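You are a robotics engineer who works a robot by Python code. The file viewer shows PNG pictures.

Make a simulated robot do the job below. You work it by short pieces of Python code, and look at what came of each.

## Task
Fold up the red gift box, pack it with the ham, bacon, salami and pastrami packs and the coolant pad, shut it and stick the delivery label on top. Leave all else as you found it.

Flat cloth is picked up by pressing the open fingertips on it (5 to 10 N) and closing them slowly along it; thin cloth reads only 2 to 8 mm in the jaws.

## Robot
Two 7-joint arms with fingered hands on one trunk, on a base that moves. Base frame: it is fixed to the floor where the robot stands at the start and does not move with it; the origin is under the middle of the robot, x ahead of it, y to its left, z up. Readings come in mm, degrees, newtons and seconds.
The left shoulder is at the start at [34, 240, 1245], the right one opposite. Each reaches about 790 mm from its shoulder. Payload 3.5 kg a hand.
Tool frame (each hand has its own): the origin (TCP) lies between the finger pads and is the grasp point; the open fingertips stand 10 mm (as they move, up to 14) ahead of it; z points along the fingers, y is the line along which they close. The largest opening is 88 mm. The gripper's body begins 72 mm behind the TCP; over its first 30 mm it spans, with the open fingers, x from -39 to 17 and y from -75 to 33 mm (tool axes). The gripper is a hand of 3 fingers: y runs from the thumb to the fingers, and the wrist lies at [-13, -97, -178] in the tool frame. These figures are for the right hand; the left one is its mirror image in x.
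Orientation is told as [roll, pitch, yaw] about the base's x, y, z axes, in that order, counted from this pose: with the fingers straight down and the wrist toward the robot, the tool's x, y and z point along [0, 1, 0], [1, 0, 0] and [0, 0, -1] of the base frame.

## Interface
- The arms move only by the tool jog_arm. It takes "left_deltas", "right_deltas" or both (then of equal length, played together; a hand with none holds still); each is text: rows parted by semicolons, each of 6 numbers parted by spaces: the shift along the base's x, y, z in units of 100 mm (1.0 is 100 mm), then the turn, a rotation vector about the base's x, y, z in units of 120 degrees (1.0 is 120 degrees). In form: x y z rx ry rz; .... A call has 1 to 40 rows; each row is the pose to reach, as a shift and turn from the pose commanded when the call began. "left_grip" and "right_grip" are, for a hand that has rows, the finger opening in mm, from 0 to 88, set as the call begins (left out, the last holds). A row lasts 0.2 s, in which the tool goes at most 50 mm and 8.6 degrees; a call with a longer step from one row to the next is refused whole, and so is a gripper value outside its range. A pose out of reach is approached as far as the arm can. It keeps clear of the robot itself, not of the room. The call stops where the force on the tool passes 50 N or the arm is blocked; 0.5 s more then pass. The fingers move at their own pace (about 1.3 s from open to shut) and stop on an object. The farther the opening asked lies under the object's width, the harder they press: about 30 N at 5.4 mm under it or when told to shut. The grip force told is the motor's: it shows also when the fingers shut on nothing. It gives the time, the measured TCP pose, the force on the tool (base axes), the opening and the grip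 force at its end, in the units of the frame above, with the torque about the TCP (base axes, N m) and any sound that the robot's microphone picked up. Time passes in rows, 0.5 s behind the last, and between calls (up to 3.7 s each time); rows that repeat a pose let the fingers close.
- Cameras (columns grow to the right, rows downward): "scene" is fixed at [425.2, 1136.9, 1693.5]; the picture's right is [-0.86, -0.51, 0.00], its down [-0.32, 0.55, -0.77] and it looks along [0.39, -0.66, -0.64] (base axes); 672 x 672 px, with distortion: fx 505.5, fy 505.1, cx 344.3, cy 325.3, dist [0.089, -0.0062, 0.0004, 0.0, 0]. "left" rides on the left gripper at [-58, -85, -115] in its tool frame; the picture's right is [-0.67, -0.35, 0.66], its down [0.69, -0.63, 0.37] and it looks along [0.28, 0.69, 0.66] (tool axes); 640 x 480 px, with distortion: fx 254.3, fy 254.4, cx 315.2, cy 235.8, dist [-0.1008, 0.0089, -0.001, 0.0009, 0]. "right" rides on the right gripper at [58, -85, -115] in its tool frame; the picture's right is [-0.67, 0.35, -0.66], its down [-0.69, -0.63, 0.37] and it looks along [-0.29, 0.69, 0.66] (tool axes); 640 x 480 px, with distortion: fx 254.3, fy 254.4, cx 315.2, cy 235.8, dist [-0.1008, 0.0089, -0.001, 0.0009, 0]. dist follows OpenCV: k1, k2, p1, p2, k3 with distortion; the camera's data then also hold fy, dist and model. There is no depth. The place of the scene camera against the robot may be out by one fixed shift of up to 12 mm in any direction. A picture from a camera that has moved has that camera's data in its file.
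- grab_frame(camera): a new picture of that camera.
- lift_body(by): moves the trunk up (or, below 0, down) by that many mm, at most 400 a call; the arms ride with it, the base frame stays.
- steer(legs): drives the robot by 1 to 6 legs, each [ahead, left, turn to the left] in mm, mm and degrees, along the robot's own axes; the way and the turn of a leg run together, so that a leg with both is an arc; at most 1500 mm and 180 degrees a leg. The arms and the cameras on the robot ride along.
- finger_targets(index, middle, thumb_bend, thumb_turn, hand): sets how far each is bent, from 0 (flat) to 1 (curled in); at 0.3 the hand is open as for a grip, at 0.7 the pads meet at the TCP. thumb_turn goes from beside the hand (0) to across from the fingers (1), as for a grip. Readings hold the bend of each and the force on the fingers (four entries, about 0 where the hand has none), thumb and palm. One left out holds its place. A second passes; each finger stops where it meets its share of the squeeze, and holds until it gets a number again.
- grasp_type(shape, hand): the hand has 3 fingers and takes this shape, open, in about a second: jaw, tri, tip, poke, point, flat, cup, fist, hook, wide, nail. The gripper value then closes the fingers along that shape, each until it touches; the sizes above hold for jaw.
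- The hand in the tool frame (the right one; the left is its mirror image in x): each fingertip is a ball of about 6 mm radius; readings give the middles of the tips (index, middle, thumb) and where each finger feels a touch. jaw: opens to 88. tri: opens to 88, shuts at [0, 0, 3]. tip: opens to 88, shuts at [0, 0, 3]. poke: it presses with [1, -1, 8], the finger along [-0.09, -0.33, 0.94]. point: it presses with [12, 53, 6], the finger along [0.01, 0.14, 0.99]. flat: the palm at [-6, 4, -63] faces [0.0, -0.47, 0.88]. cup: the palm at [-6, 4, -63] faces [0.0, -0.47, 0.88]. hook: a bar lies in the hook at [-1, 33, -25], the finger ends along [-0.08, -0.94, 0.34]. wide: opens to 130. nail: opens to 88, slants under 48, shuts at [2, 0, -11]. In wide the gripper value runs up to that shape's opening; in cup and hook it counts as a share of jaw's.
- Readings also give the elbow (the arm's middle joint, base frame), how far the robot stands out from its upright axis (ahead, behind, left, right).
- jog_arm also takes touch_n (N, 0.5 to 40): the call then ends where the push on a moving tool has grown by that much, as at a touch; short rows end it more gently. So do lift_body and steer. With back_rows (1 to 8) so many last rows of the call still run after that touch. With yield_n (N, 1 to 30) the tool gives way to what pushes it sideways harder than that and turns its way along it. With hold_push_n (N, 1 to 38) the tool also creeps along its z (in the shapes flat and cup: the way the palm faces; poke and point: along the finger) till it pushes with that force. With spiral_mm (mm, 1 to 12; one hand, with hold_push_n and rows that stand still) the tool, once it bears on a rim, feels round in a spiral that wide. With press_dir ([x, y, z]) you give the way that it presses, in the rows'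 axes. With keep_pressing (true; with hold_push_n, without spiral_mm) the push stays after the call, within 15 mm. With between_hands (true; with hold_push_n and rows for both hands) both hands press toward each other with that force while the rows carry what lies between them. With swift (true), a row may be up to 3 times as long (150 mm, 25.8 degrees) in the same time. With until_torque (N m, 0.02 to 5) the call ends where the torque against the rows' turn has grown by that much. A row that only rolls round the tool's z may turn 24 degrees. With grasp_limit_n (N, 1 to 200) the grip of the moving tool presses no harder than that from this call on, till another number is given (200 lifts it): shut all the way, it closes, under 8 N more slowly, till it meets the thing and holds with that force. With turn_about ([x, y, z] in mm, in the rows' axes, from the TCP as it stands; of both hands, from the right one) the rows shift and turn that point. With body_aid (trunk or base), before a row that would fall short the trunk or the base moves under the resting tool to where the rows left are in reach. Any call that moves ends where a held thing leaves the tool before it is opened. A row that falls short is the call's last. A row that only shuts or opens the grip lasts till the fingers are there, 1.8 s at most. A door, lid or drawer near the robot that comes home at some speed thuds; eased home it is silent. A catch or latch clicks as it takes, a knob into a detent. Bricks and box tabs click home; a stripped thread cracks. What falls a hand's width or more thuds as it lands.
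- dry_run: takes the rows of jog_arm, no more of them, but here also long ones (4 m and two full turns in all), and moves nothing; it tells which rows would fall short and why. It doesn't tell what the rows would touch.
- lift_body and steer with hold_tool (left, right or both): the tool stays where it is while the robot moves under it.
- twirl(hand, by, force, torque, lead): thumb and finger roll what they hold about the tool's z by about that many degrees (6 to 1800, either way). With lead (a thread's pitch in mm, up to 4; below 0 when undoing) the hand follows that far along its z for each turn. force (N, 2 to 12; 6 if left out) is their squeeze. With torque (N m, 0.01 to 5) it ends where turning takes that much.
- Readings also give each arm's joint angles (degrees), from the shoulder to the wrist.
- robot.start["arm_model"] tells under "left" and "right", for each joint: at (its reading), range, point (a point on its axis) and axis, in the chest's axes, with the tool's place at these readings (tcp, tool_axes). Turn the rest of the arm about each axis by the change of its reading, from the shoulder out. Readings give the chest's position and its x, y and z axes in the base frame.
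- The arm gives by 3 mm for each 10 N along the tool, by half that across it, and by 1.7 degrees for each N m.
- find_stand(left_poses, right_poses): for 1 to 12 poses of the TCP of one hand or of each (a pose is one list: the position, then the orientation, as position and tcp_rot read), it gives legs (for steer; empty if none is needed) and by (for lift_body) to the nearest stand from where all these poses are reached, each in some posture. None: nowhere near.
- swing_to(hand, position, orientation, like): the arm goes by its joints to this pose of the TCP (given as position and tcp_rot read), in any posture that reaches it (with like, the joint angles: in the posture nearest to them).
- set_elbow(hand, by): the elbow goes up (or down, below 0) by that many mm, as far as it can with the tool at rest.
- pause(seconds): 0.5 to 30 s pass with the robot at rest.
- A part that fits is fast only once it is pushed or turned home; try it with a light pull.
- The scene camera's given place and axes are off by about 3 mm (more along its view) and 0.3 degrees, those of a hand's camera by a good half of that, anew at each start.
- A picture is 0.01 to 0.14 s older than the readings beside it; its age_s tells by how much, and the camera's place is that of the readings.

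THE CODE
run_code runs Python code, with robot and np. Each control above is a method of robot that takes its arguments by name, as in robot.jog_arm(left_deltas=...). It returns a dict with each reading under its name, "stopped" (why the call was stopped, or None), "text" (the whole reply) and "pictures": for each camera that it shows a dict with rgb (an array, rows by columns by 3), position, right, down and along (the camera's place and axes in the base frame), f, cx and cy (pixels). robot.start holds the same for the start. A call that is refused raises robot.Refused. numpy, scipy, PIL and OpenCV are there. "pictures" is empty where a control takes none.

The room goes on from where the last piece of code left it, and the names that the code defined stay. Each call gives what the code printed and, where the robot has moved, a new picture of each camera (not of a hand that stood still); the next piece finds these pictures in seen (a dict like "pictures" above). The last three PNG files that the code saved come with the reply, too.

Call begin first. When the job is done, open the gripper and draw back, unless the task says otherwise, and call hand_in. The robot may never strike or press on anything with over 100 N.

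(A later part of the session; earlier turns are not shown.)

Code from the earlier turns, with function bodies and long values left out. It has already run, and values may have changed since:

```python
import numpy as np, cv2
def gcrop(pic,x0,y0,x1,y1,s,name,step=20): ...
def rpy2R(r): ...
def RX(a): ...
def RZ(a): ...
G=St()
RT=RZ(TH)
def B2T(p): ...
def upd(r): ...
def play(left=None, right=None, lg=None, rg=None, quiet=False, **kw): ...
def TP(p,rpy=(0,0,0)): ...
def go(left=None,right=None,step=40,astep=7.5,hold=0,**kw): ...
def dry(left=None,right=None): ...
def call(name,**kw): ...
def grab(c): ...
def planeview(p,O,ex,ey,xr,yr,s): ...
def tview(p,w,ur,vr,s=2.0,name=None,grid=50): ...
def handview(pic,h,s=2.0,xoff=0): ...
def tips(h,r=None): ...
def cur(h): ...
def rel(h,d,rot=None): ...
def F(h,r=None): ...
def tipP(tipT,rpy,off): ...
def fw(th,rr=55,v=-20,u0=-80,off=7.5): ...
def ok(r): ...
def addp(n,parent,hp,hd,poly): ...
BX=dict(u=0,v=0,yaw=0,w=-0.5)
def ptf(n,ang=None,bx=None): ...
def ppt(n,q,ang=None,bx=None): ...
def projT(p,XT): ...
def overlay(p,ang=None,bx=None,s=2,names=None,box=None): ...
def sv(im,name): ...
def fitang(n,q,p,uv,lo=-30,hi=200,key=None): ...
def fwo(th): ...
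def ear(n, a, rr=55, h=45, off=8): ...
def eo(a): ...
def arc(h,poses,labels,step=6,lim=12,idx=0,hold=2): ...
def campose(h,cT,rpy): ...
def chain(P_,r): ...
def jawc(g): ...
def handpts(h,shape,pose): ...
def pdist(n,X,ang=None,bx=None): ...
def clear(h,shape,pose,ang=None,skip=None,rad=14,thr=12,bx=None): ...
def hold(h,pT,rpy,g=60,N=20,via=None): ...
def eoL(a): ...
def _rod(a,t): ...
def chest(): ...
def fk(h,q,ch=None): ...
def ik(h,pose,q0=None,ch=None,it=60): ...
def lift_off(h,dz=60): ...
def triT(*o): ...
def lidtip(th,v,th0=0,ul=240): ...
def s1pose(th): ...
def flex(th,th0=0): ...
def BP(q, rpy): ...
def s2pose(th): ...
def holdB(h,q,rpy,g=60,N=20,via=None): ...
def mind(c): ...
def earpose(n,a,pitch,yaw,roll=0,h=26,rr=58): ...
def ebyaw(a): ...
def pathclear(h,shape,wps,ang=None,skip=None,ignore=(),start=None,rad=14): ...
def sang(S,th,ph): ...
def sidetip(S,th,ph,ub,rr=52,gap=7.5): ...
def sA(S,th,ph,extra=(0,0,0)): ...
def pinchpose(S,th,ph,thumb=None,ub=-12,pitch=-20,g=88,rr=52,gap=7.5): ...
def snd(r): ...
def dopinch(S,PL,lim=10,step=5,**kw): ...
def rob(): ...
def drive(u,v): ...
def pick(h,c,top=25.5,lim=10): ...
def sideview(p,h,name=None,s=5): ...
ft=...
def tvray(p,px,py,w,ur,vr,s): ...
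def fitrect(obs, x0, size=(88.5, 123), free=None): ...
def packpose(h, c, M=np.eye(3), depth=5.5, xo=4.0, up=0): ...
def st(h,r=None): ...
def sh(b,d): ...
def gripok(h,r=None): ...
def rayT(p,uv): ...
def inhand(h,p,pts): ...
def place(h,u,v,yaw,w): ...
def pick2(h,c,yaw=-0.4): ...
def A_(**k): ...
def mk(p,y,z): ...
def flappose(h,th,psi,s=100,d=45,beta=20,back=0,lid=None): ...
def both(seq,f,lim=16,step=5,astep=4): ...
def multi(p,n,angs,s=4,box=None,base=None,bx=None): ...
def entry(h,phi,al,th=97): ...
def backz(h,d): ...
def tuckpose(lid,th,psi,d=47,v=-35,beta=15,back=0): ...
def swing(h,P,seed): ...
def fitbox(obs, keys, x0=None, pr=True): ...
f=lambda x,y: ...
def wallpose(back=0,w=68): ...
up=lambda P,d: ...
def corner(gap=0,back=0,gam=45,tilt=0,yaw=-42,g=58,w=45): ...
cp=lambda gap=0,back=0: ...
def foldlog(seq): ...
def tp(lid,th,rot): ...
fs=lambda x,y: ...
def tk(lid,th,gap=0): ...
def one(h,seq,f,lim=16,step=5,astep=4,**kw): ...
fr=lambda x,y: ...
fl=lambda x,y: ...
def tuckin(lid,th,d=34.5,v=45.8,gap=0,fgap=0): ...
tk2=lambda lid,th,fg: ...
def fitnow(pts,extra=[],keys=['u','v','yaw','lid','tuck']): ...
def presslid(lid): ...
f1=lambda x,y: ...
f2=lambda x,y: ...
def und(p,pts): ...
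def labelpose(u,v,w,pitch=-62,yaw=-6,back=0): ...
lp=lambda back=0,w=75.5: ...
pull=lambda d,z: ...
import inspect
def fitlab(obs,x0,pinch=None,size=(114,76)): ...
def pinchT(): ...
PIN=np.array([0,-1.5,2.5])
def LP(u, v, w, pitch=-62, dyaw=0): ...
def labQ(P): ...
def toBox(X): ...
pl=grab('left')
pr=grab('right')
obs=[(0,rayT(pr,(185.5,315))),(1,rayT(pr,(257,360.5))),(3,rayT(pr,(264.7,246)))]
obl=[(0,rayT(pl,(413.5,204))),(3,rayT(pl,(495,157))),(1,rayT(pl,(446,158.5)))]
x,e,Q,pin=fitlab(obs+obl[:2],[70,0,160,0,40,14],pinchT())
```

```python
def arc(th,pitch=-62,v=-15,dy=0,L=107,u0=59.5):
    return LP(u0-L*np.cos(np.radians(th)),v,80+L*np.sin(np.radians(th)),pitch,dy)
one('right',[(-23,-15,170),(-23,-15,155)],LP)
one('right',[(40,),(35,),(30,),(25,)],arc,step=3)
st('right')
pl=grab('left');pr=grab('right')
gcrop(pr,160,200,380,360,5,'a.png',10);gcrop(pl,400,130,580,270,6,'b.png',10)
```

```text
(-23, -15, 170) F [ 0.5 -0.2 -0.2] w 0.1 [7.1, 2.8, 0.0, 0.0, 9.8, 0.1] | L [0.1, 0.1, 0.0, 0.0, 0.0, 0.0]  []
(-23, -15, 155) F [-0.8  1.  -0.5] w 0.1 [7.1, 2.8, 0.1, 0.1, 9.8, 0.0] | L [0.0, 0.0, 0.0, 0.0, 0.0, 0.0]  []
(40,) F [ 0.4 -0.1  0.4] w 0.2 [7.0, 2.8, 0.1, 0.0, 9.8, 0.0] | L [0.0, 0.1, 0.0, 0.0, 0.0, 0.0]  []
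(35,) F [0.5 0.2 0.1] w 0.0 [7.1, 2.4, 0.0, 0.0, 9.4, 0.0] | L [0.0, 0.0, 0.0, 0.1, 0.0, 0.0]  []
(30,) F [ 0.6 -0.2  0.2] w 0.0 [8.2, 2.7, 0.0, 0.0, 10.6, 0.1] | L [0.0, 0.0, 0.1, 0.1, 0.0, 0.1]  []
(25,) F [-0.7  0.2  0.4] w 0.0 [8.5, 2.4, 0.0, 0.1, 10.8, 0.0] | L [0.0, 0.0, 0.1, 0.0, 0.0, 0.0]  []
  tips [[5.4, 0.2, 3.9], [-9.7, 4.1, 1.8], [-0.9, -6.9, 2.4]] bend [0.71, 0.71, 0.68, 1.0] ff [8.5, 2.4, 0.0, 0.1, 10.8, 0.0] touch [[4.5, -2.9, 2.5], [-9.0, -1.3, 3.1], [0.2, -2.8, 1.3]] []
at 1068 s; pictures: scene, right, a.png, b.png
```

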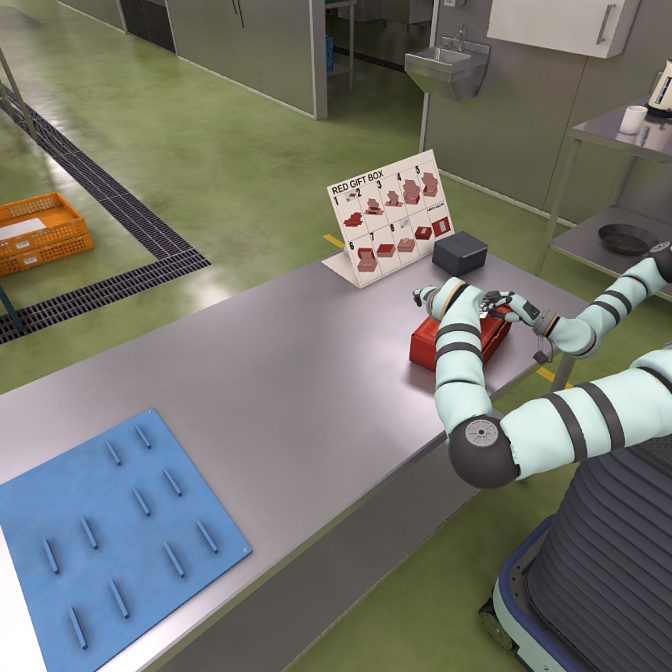

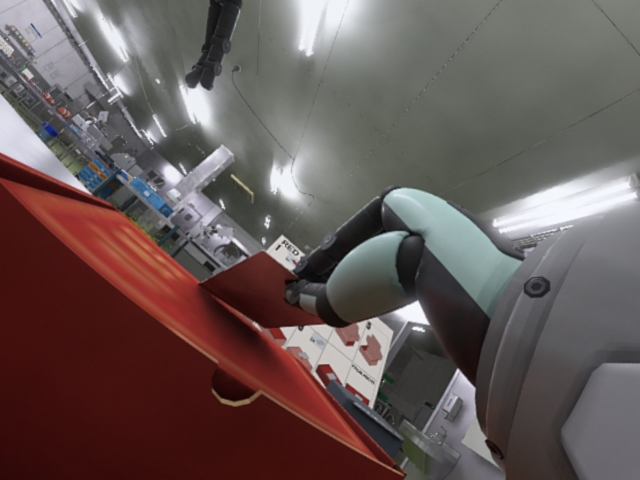

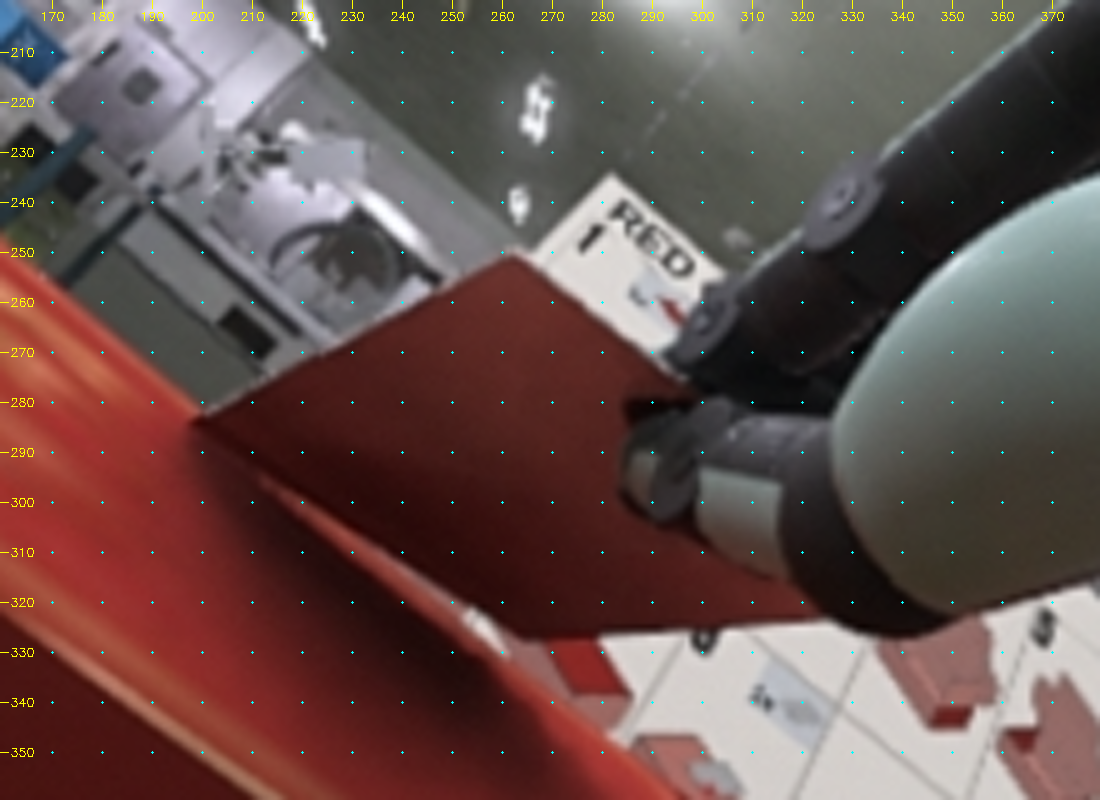

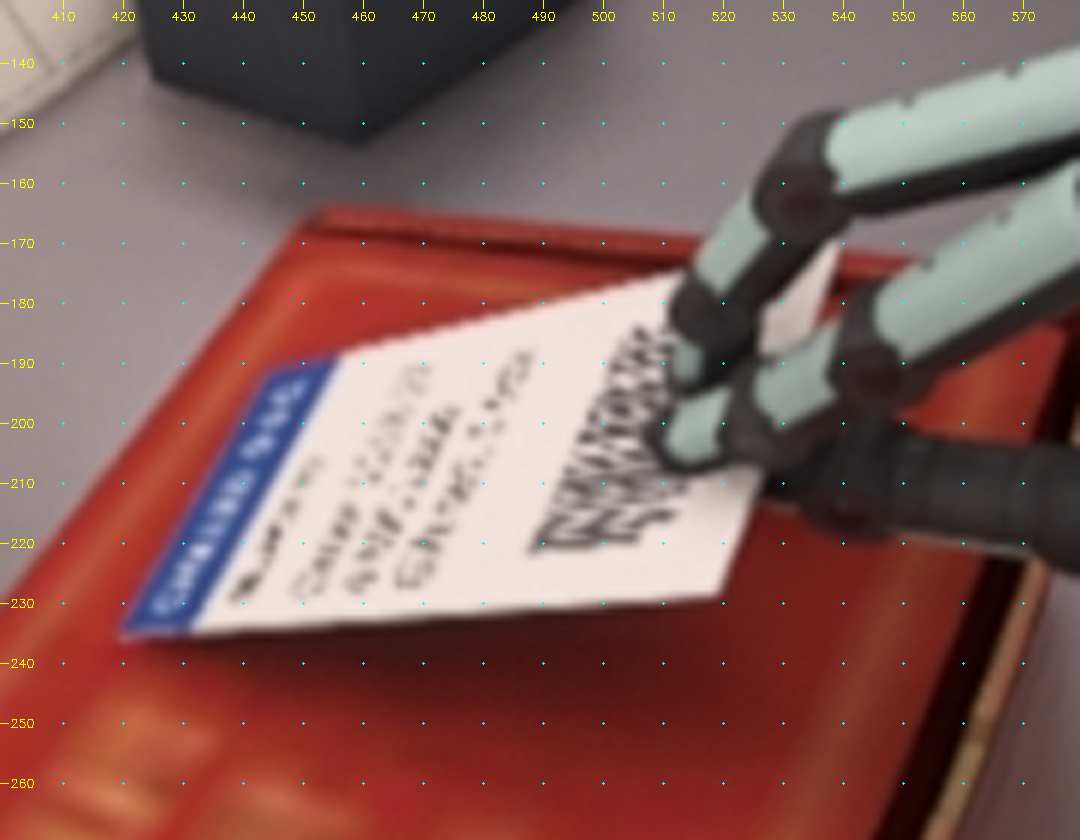

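```python
obs=[(0,rayT(pr,(197.5,283.5))),(1,rayT(pr,(262,327))),(3,rayT(pr,(262,250))),(0,rayT(pl,(419,236))),(3,rayT(pl,(519.3,228.7))),(1,rayT(pl,(444,191))),(2,rayT(pl,(540.5,166.5)))]
x,e,Q,pin=fitlab(obs,[70,0,110,0,25,14],pinchT());print(x,e,toBox(Q),pin)
x,e,Q,pin=fitlab(obs[:3],[70,0,110,0,25,14],pinchT());print(x,e,toBox(Q),pin)
x,e,Q,pin=fitlab(obs[3:],[70,0,110,0,25,14],pinchT());print(x,e,toBox(Q),pin)
print(toBox(pinchT()))
```

```text
[ 64.3  -2.2 104.8  -6.4  23.9  16.5] 2.639000639817038 [[ 54.9  23.1  77.8]
 [ 61.1 -52.3  85.6]
 [-43.1 -56.1 131.9]
 [-49.3  19.3 124.1]] [-48.9   5.3  -0.3]
[ 66.9  -0.7 103.1  -4.7  23.9  16.6] 0.5178674679362558 [[ 58.2  24.1  77.1]
 [ 63.6 -51.5  82.8]
 [-40.5 -55.4 129. ]
 [-45.9  20.2 123.4]] [-52.3   4.6  -0.1]
[ 64.6  -3.6 105.5  -7.2  23.4  16.2] 0.9573448557139841 [[ 55.   21.3  78.5]
 [ 61.2 -53.9  87.3]
 [-43.3 -57.3 132.5]
 [-49.5  18.  123.8]] [-48.6   6.6  -0.2]
[[-39.3 -12.9 123.9]]
at 1068 s; pictures: none, as the robot has not moved
```

```python
def LP2(u,v,w,pitch=-62,dyaw=0,roll=0):
    M=RZ(BX['yaw']+dyaw)@RX(roll)@rpy2R((0,pitch,0))
    q=ppt('base',[u,v,0])*[1,1,0]+[0,0,w]
    return TP(q-M@PIN,M)
def arc2(th,pitch=-62,v=-16,dy=-4.5,roll=5.5,L=107,u0=60.5):
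    return LP2(u0-L*np.cos(np.radians(th)),v,80+L*np.sin(np.radians(th)),pitch,dy,roll)
print(clear('right',0,arc2(13,-60),thr=15),clear('right',0,arc2(8,-58),thr=15))
one('right',[(25,),(20,-61),(15,-60)],arc2,step=3,astep=1.5)
st('right')
pl=grab('left');pr=grab('right')
gcrop(pr,160,200,380,360,5,'a.png',10);gcrop(pl,400,130,580,270,6,'b.png',10)
```

```text
{'front': (12, (3, -27, -37)), 'lid': (15, (0, -7, 3))} {'front': (6, (3, -27, -37)), 'lid': (6, (0, -7, 3)), 'tuck': (8, (1, -15, -13))}
(25,) F [-0.2 -0.1  0. ] w 0.0 [7.8, 2.9, 0.0, 0.0, 10.6, 0.1] | L [0.0, 0.1, 0.0, 0.1, 0.0, 0.0]  []
(20, -61) F [-0.3  0.8  0. ] w 0.0 [7.5, 3.1, 0.1, 0.1, 10.4, 0.0] | L [0.1, 0.0, 0.0, 0.1, 0.0, 0.0]  []
(15, -60) F [-1.2 -0.6  0.2] w 0.0 [7.2, 3.7, 0.0, 0.0, 10.5, 0.0] | L [0.1, 0.0, 0.0, 0.1, 0.0, 0.0]  []
  tips [[5.4, 0.2, 3.9], [-9.7, 4.1, 1.8], [-0.9, -6.9, 2.4]] bend [0.71, 0.71, 0.68, 1.0] ff [7.2, 3.7, 0.0, 0.0, 10.5, 0.0] touch [[4.5, -2.9, 3.3], [-9.8, -0.6, 4.9], [0.2, -2.4, 0.6]] []
at 1072 s; pictures: scene, right, a.png, b.png
```

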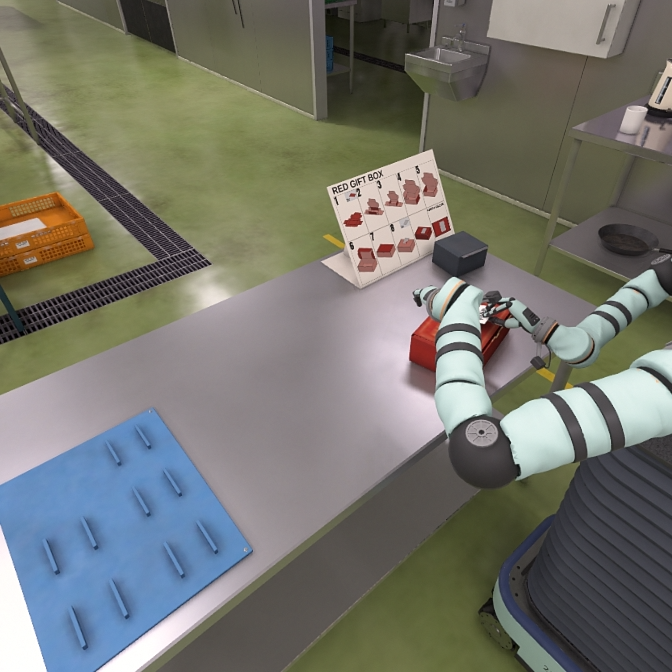

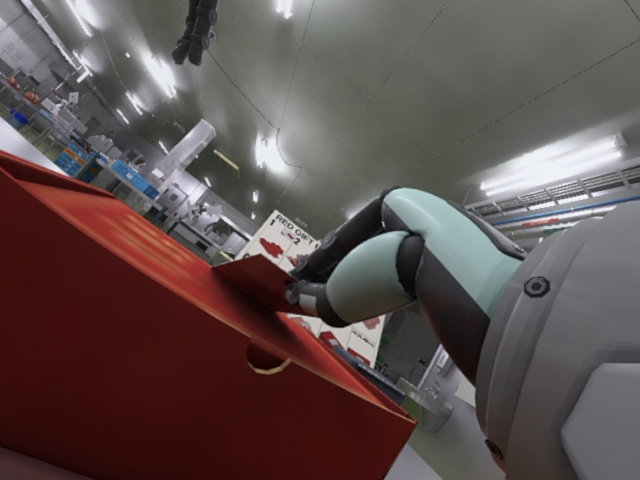

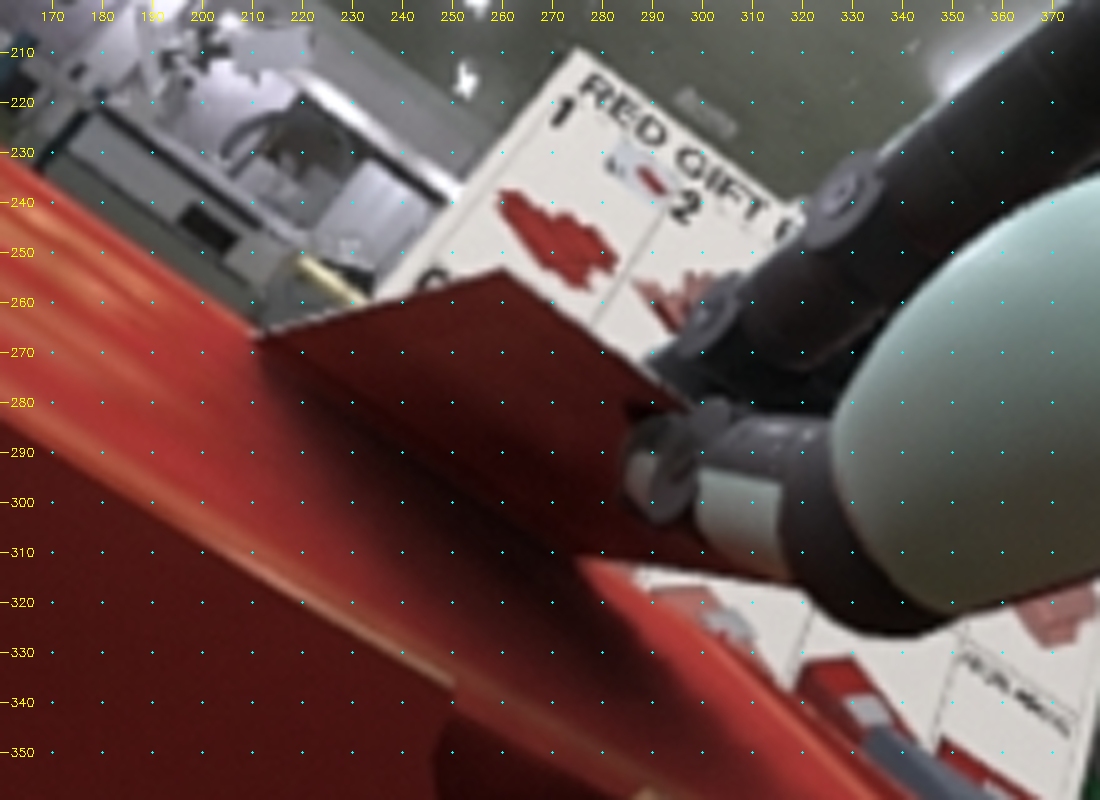

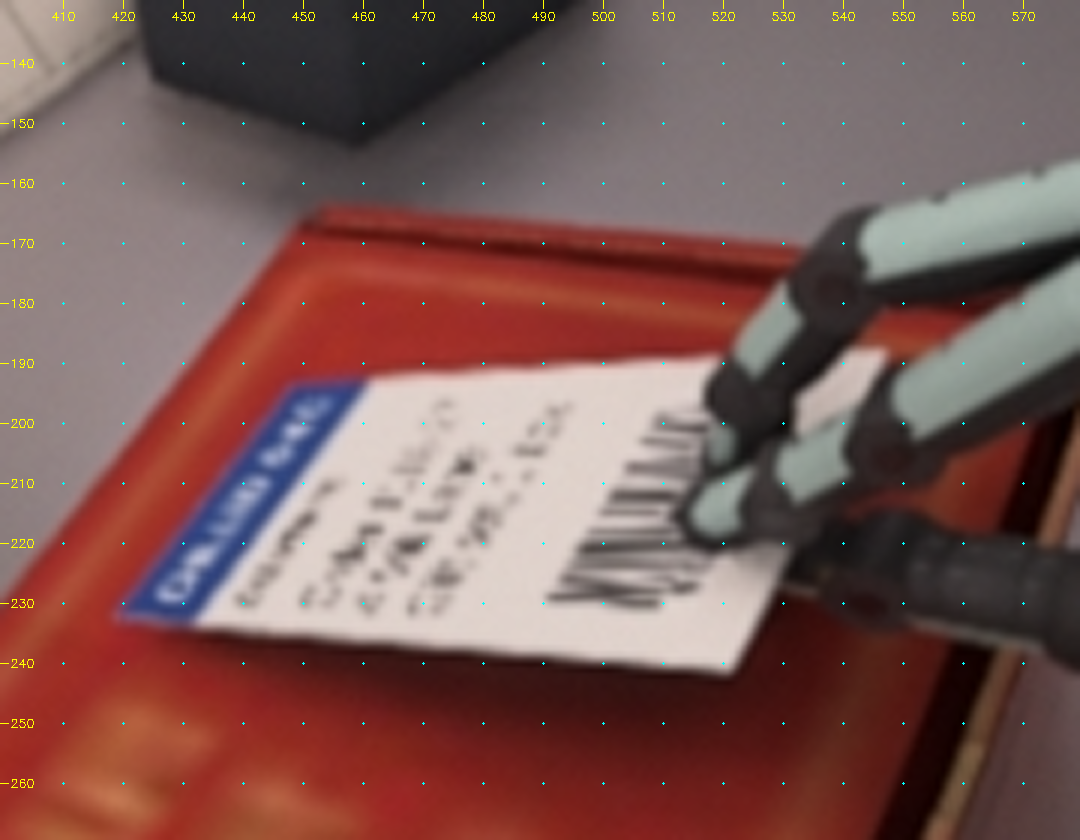

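```python
obs=[(0,rayT(pr,(210,267))),(1,rayT(pr,(274,311))),(3,rayT(pr,(260,253))),(0,rayT(pl,(418,232.5))),(3,rayT(pl,(521.7,241.7))),(1,rayT(pl,(447.5,193.5))),(2,rayT(pl,(547.5,187.7)))]
for o in (obs,obs[3:]):
    x,e,Q,pin=fitlab(o,[70,0,110,0,25,14],pinchT());print(x,e,toBox(Q),pin)
print(toBox(pinchT()))
one('right',[(12,-59),(10,-58),(8,-57.5)],arc2,step=2,astep=1.5,lim=3)
st('right')
pl=grab('left');pr=grab('right')
gcrop(pr,160,200,380,360,5,'a.png',10);gcrop(pl,400,150,600,290,5,'b.png',10)
```

```text
[62.9 -5.3 94.  -0.4 15.6 14. ] 1.7450872357705514 [[ 58.9  18.4  78.4]
 [ 58.4 -57.6  78.9]
 [-51.4 -56.7 109.6]
 [-50.9  19.3 109. ]] [-49.3   4.1   0.2]
[62.3 -5.4 95.2 -0.3 14.6 14.5] 0.1758994570789696 [[ 58.2  19.1  80.7]
 [ 58.5 -56.9  81.1]
 [-51.8 -57.2 109.8]
 [-52.1  18.8 109.4]] [-48.4   4.5  -0. ]
[[-43.7 -14.6 107.4]]
(12, -59) F [-1.   0.3  0.9] w 0.0 [7.4, 4.0, 0.1, 0.0, 10.9, 0.0] | L [0.0, 0.0, 0.0, 0.0, 0.0, 0.1]  []
(10, -58) F [-0.7 -0.9  1. ] w 0.0 [7.7, 4.9, 0.0, 0.1, 11.6, 0.1] | L [0.1, 0.0, 0.0, 0.0, 0.0, 0.0]  []
(8, -57.5) F [-1.   0.2  0.3] w 0.0 [7.8, 5.8, 0.0, 0.0, 12.5, 0.1] | L [0.0, 0.0, 0.0, 0.0, 0.0, 0.0]  []
  tips [[3.3, 1.0, 2.6], [-9.7, 4.1, 1.8], [1.3, -8.2, 2.1]] bend [0.7, 0.71, 0.68, 1.0] ff [7.8, 5.8, 0.0, 0.0, 12.5, 0.1] touch [[4.0, -1.8, 4.7], [-11.0, 1.2, 7.9], [1.1, -4.4, -3.1]] []
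at 1075 s; pictures: scene, right, a.png, b.png
```

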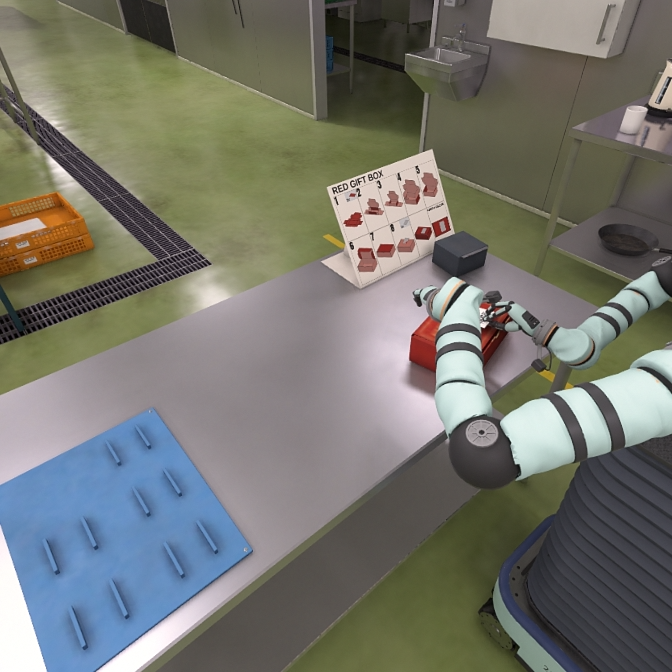

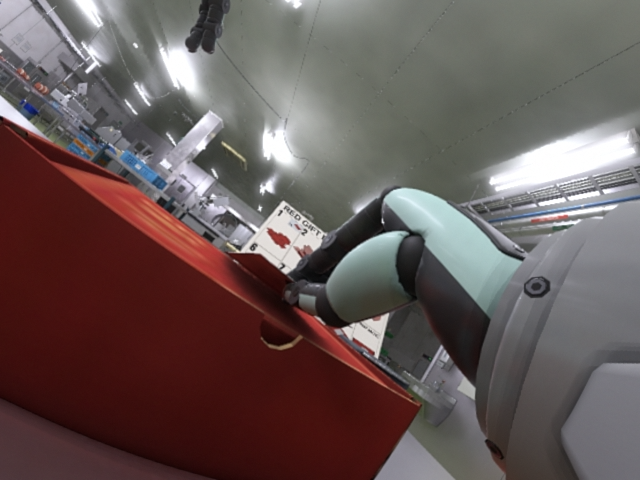

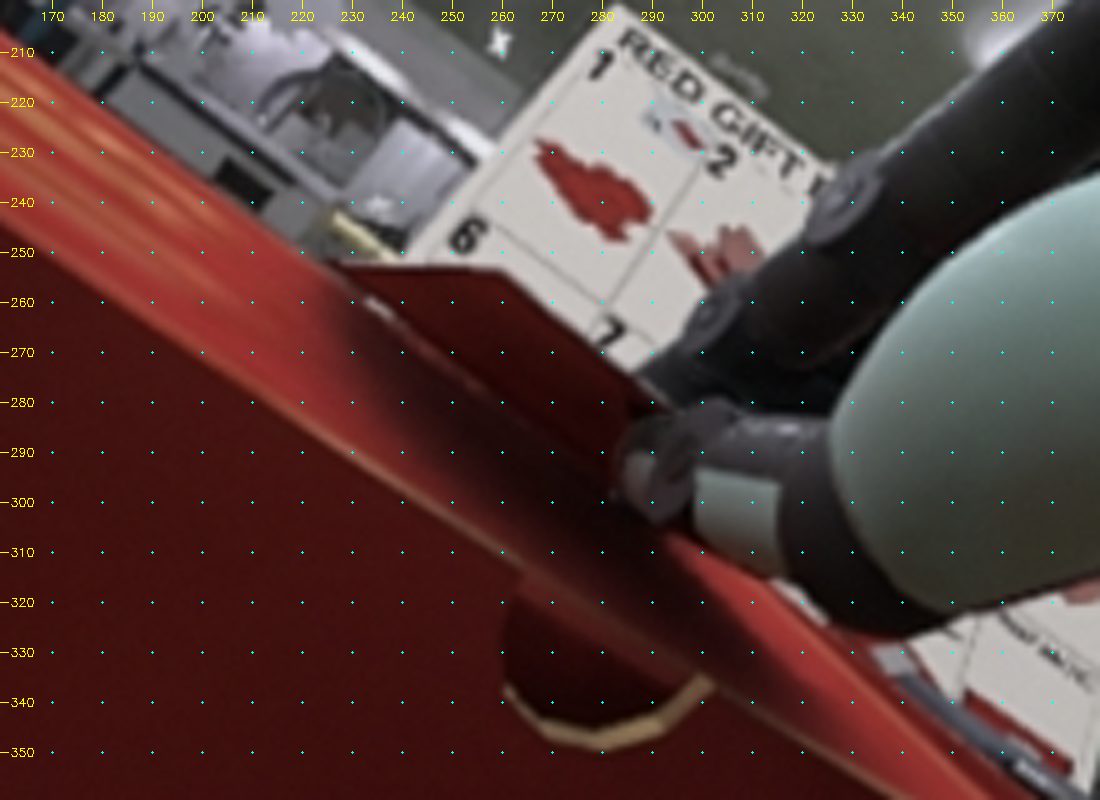

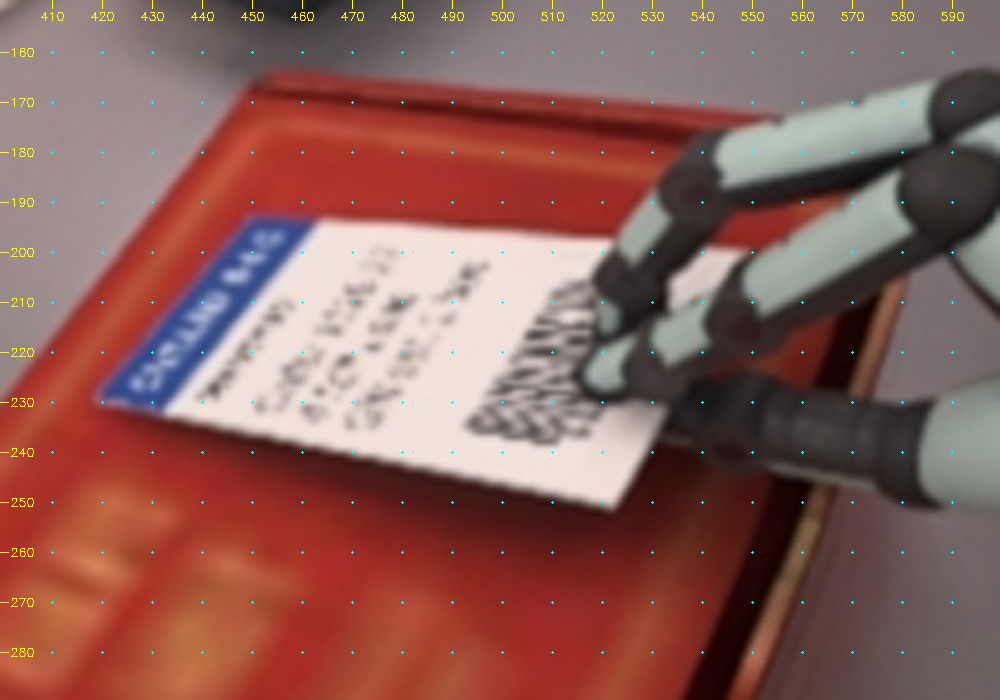

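```python
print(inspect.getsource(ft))
r=ft('right',index=0.6,middle=0.6)
st('right')
pl=grab('left');pr=grab('right')
gcrop(pr,160,200,380,360,5,'a.png',10);gcrop(pl,400,150,600,290,5,'b.png',10)
```

```text
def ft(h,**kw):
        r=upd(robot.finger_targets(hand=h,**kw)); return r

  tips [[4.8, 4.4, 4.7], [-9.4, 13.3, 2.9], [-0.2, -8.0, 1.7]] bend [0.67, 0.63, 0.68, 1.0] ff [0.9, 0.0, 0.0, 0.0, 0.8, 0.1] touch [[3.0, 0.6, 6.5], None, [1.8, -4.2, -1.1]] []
at 1076 s; pictures: scene, a.png, b.png
```

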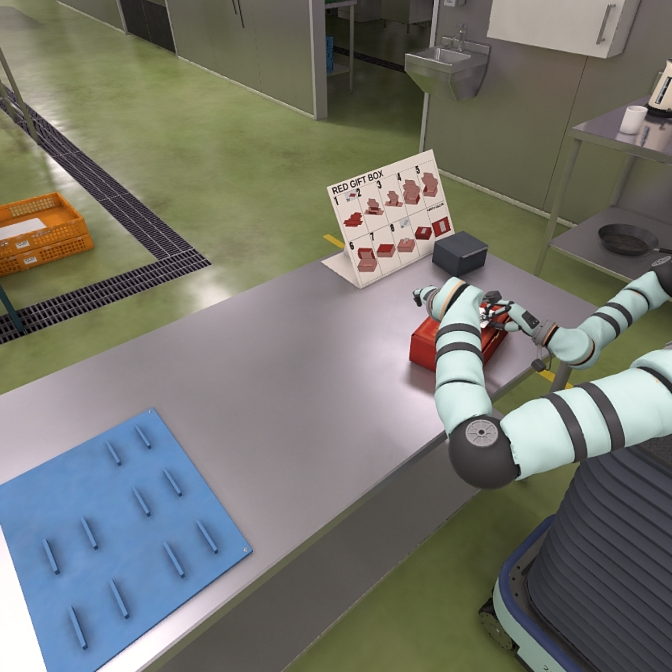

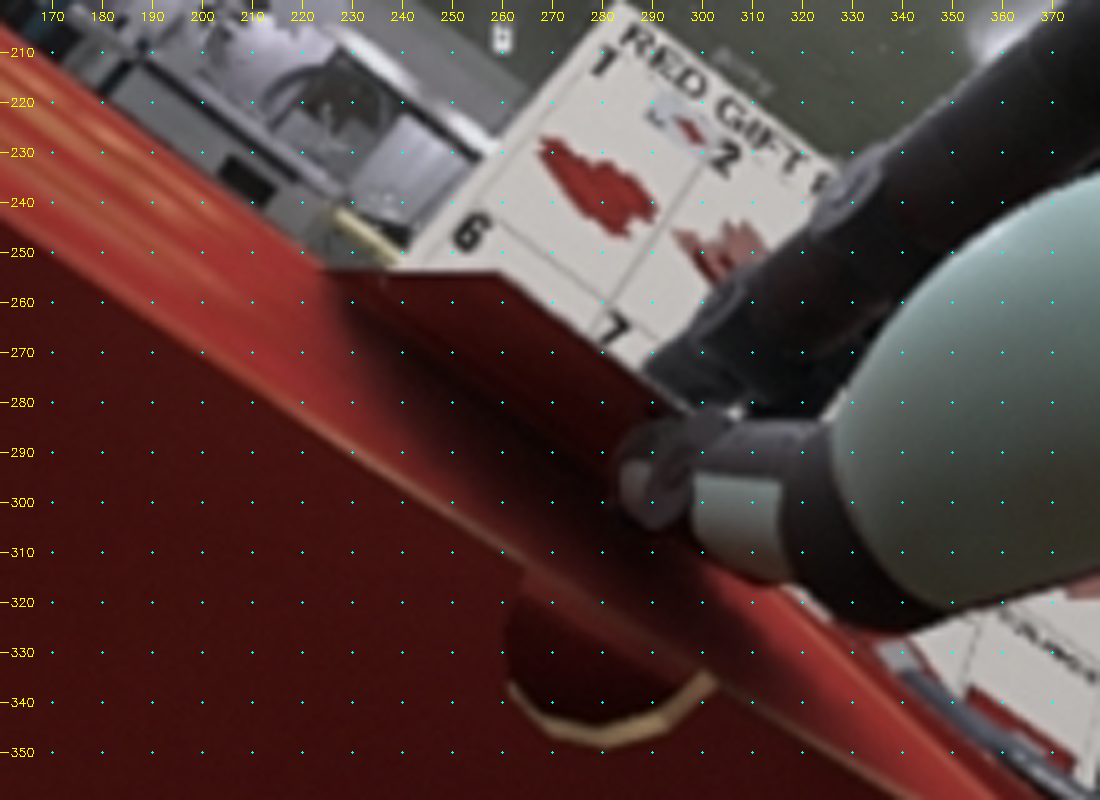

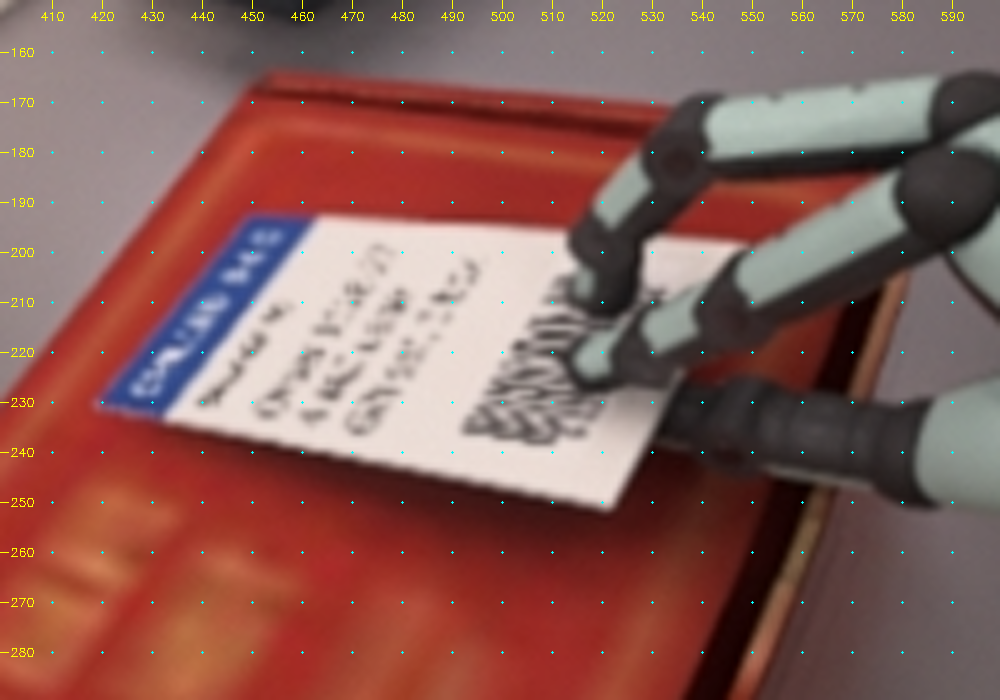

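```python
r=ft('right',index=0.55,middle=0.55);st('right')
r=call('pause',seconds=0.7);st('right')
P0=G.cmd['right'];ub=RZ(BX['yaw'])@[1,0,0]
wd=lambda d,z:(P0[0]+RT@(-d*ub+[0,0,z]),P0[1])
if G.last['right_finger forces'][0]<0.4:
    one('right',[(4,-1),(8,-1)],wd,step=1.5,lim=3)
st('right')
pl=grab('left');pr=grab('right')
gcrop(pr,160,200,380,360,5,'a.png',10);gcrop(pl,400,150,600,290,5,'b.png',10)
```

```text
tips [[3.4, 16.0, 5.6], [-8.9, 22.1, 2.6], [-0.2, -8.0, 1.7]] bend [0.57, 0.55, 0.68, 1.0] ff [0.0, 0.1, 0.1, 0.0, 0.0, 0.0] touch [[3.0, 0.6, 6.5], None, [1.8, -4.2, -1.1]] []
t=1078 stopped=None
 L T[ 18.2 175.2 200.9] rpyT[-20.1 -10.   -9.8] F_T[-0.3  0.1  0. ] tq[ 0.01 -0.03  0.01] w=85.4 g=0.0
 R T[ 12.6 -13.8  96.8] rpyT[  9.9 -57.1   1.1] F_T[ 1.1  0.3 -0.2] tq[ 0.03 -0.01 -0.01] w=18.8 g=0.1
  tips [[5.3, 25.2, 6.1], [-8.9, 22.1, 2.6], [-0.2, -8.0, 1.7]] bend [0.5, 0.55, 0.68, 1.0] ff [0.1, 0.0, 0.0, 0.0, 0.1, 0.1] touch [[3.0, 0.6, 6.5], None, [1.8, -4.2, -1.1]] []
(4, -1) F [-0.4 -0.8  0.1] w 15.9 [0.0, 0.1, 0.1, 0.0, 0.0, 0.1] | L [0.1, 0.0, 0.0, 0.0, 0.1, 0.1]  []
(8, -1) F [-0.2  0.2  0.6] w 15.8 [0.0, 0.0, 0.1, 0.0, 0.0, 0.0] | L [0.0, 0.0, 0.0, 0.0, 0.0, 0.1]  []
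  tips [[4.8, 22.3, 3.0], [-8.9, 22.1, 2.6], [-0.2, -8.0, 1.7]] bend [0.55, 0.55, 0.68, 1.0] ff [0.0, 0.0, 0.1, 0.0, 0.0, 0.0] touch [[3.0, 0.6, 6.5], None, [1.8, -4.2, -1.1]] []
at 1080 s; pictures: scene, right, a.png, b.png
```

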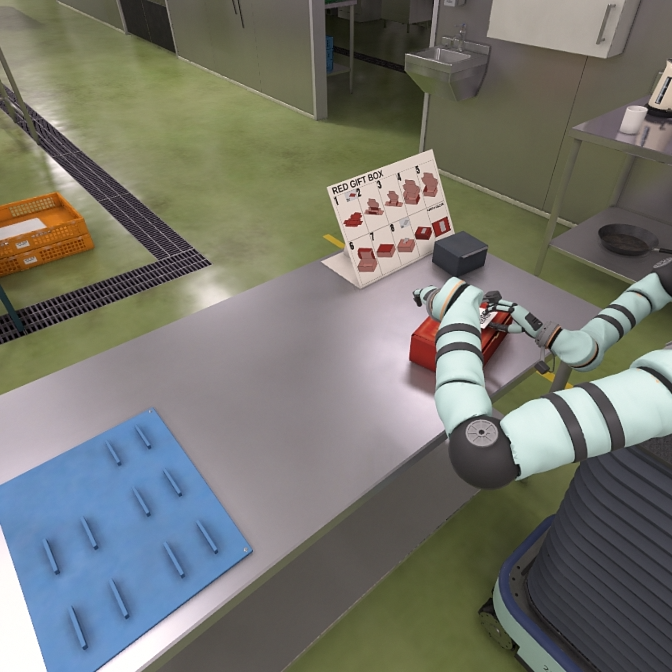

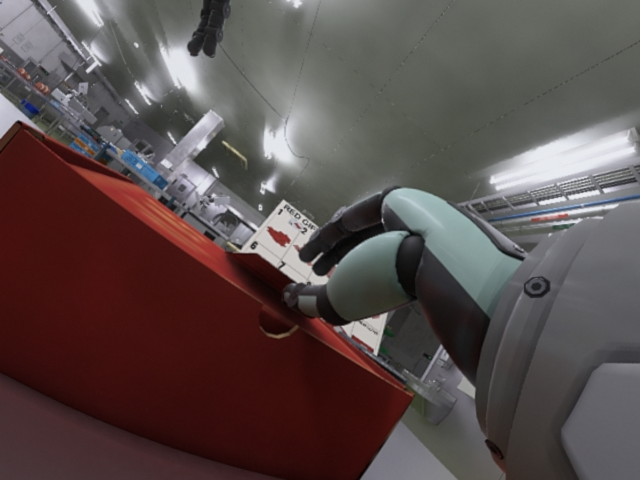

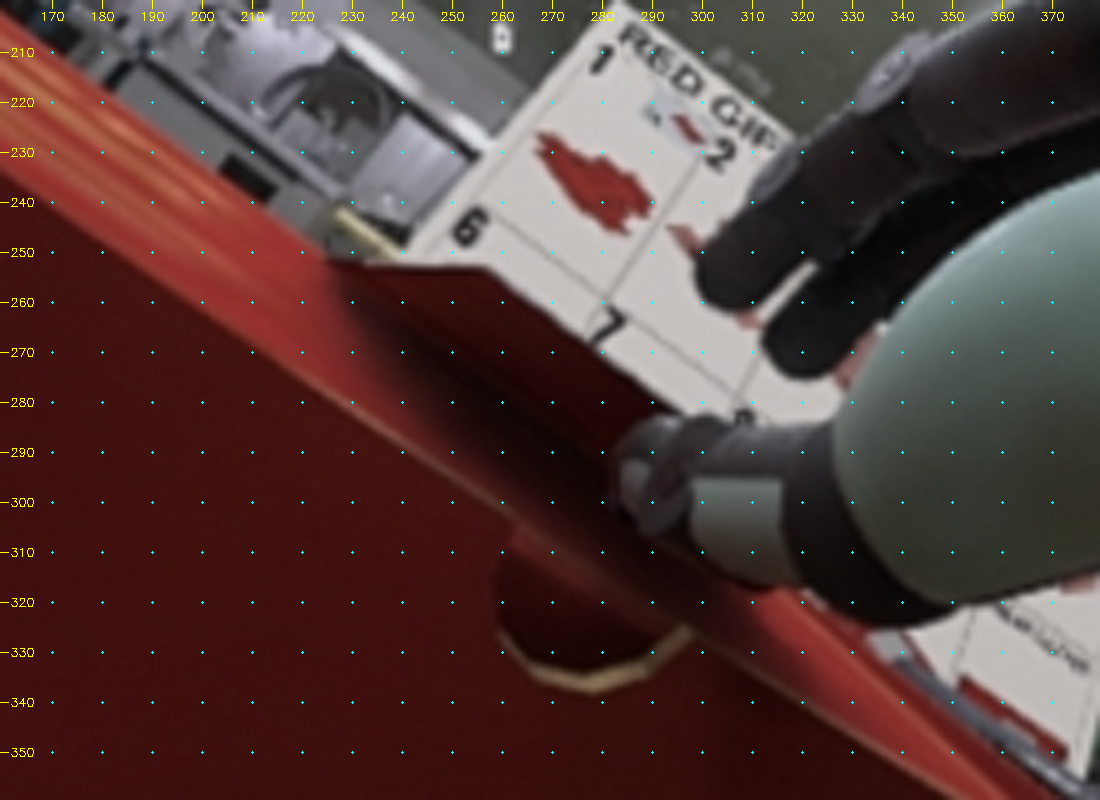

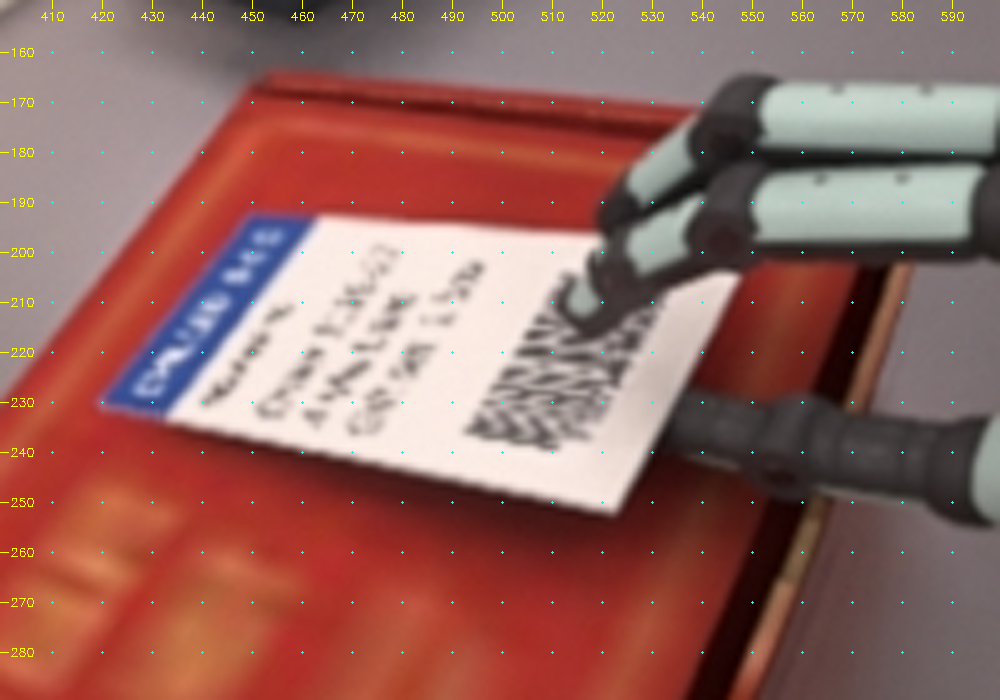

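```python
one('right',[(12,-1),(16,-1),(22,0),(30,2)],wd,step=1.5,lim=3)
st('right')
pl=grab('left');pr=grab('right')
gcrop(pr,160,200,380,360,5,'a.png',10);gcrop(pl,400,150,600,290,5,'b.png',10)
```

```text
(12, -1) F [-0.2  0.6 -0.5] w 15.8 [0.1, 0.1, 0.1, 0.0, 0.0, 0.0] | L [0.1, 0.0, 0.0, 0.0, 0.1, 0.1]  []
(16, -1) F [ 0.2  0.1 -0.2] w 15.8 [0.1, 0.0, 0.0, 0.0, 0.0, 0.0] | L [0.0, 0.1, 0.1, 0.1, 0.0, 0.0]  []
(22, 0) F [-0.1 -0.5 -0.3] w 15.8 [0.0, 0.0, 0.1, 0.0, 0.1, 0.1] | L [0.0, 0.1, 0.0, 0.0, 0.0, 0.0]  []
(30, 2) F [0.1 0.3 0.2] w 15.8 [0.1, 0.0, 0.0, 0.0, 0.1, 0.1] | L [0.1, 0.0, 0.0, 0.0, 0.0, 0.0]  []
  tips [[4.8, 22.3, 3.0], [-8.9, 22.1, 2.6], [-0.2, -8.0, 1.7]] bend [0.55, 0.55, 0.68, 1.0] ff [0.1, 0.0, 0.0, 0.0, 0.1, 0.1] touch [[3.0, 0.6, 6.5], None, [1.8, -4.2, -1.1]] []
at 1084 s; pictures: scene, right, a.png, b.png
```

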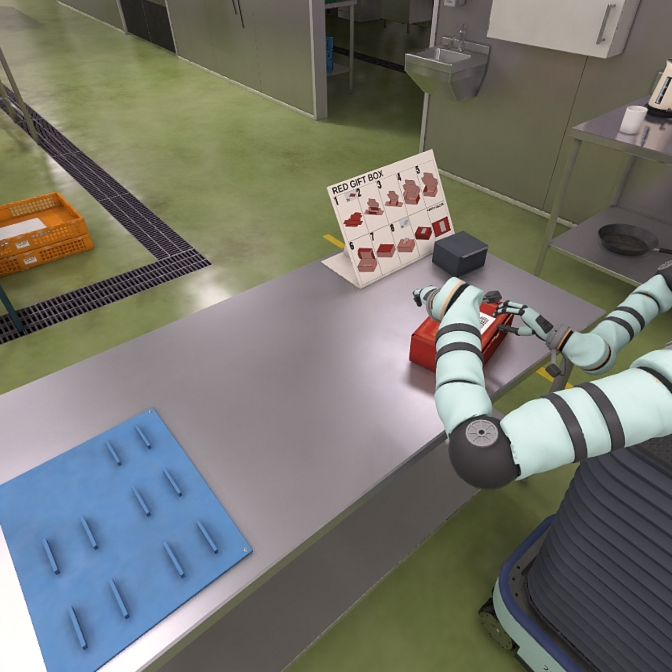

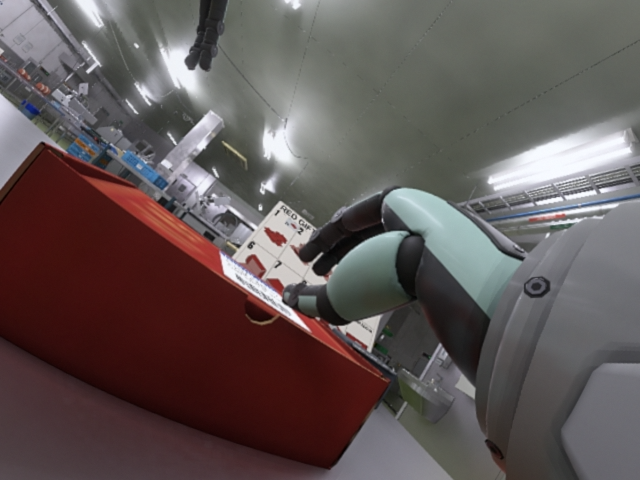

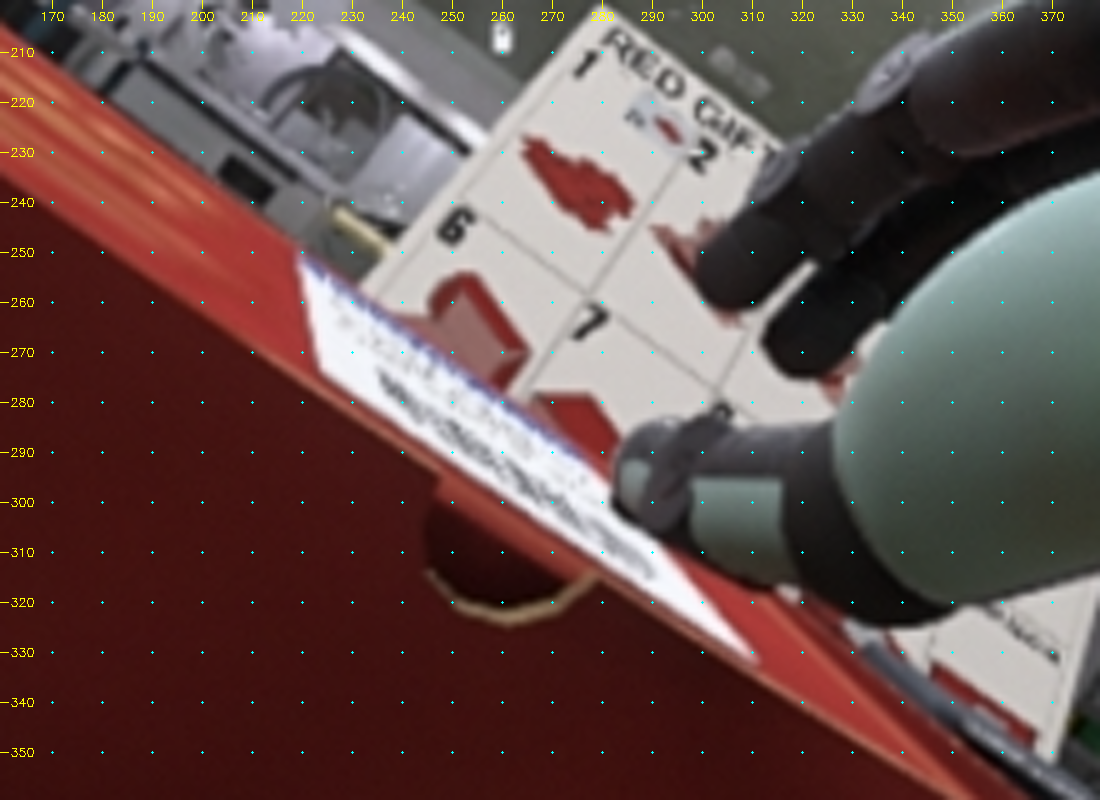

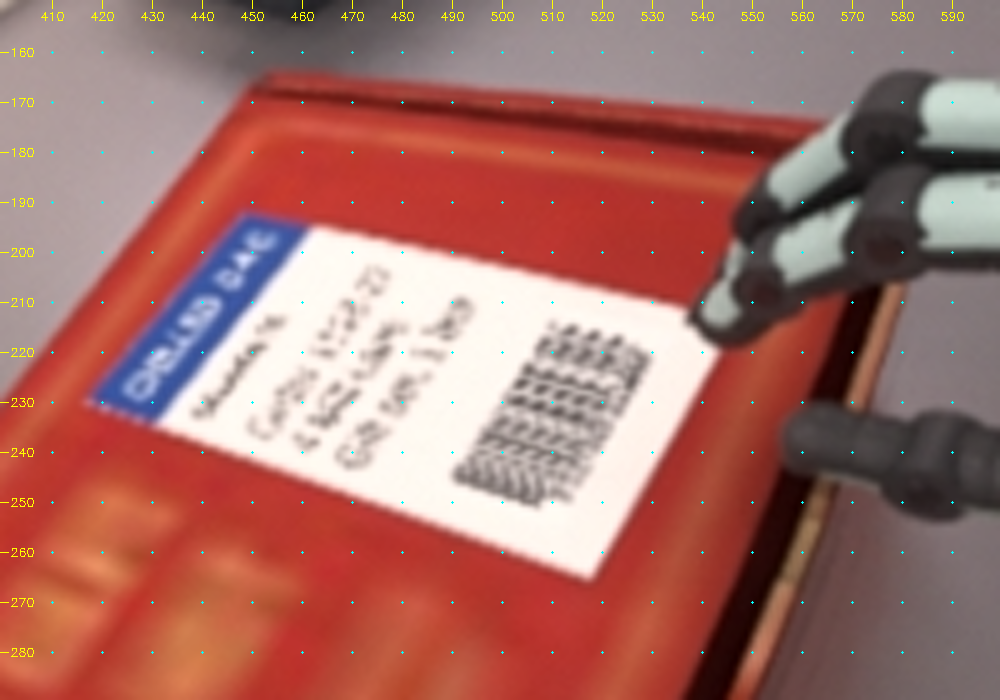

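```python
W=[wd(40,30),wd(40,70),BP((-20,-19,170),(0,-35,0)),BP((4,-19,130),(0,-8,0))]
print(pathclear('right',20,W))
dry(right=W)
r=go(right=W[:2],step=15)
if ok(r):
    r=go(right=W[2:],rg=2,step=20,hold=2)
st('right')
pl=grab('left');pr=grab('right')
sv(pl['rgb'],'a.png')
```

```text
(13, 'front', (0, -16, 2), 0)
every row is in reach
t=1086 stopped=None
 R T[-26.7 -23.4 166.9] rpyT[ 10.  -57.    1.3] F_T[ 0.3 -0.3  0.2] tq[-0.02  0.    0.01] w=15.8 g=0.1
t=1088 stopped=None
 R T[ 62.8  -3.9 129.7] rpyT[-0.2 -8.  14.4] F_T[ 0.2  0.2 -0.1] tq[-0.02 -0.01  0.  ] w=2.8 g=0.1
  tips [[4.3, 6.3, 4.0], [-8.8, 6.8, 3.5], [0.0, -6.7, 2.2]] bend [0.7, 0.7, 0.69, 1.0] ff [0.0, 0.1, 0.0, 0.1, 0.0, 0.1] touch [[3.0, 0.6, 6.5], None, [1.8, -4.2, -1.1]] []
at 1088 s; pictures: scene, right, a.png
```

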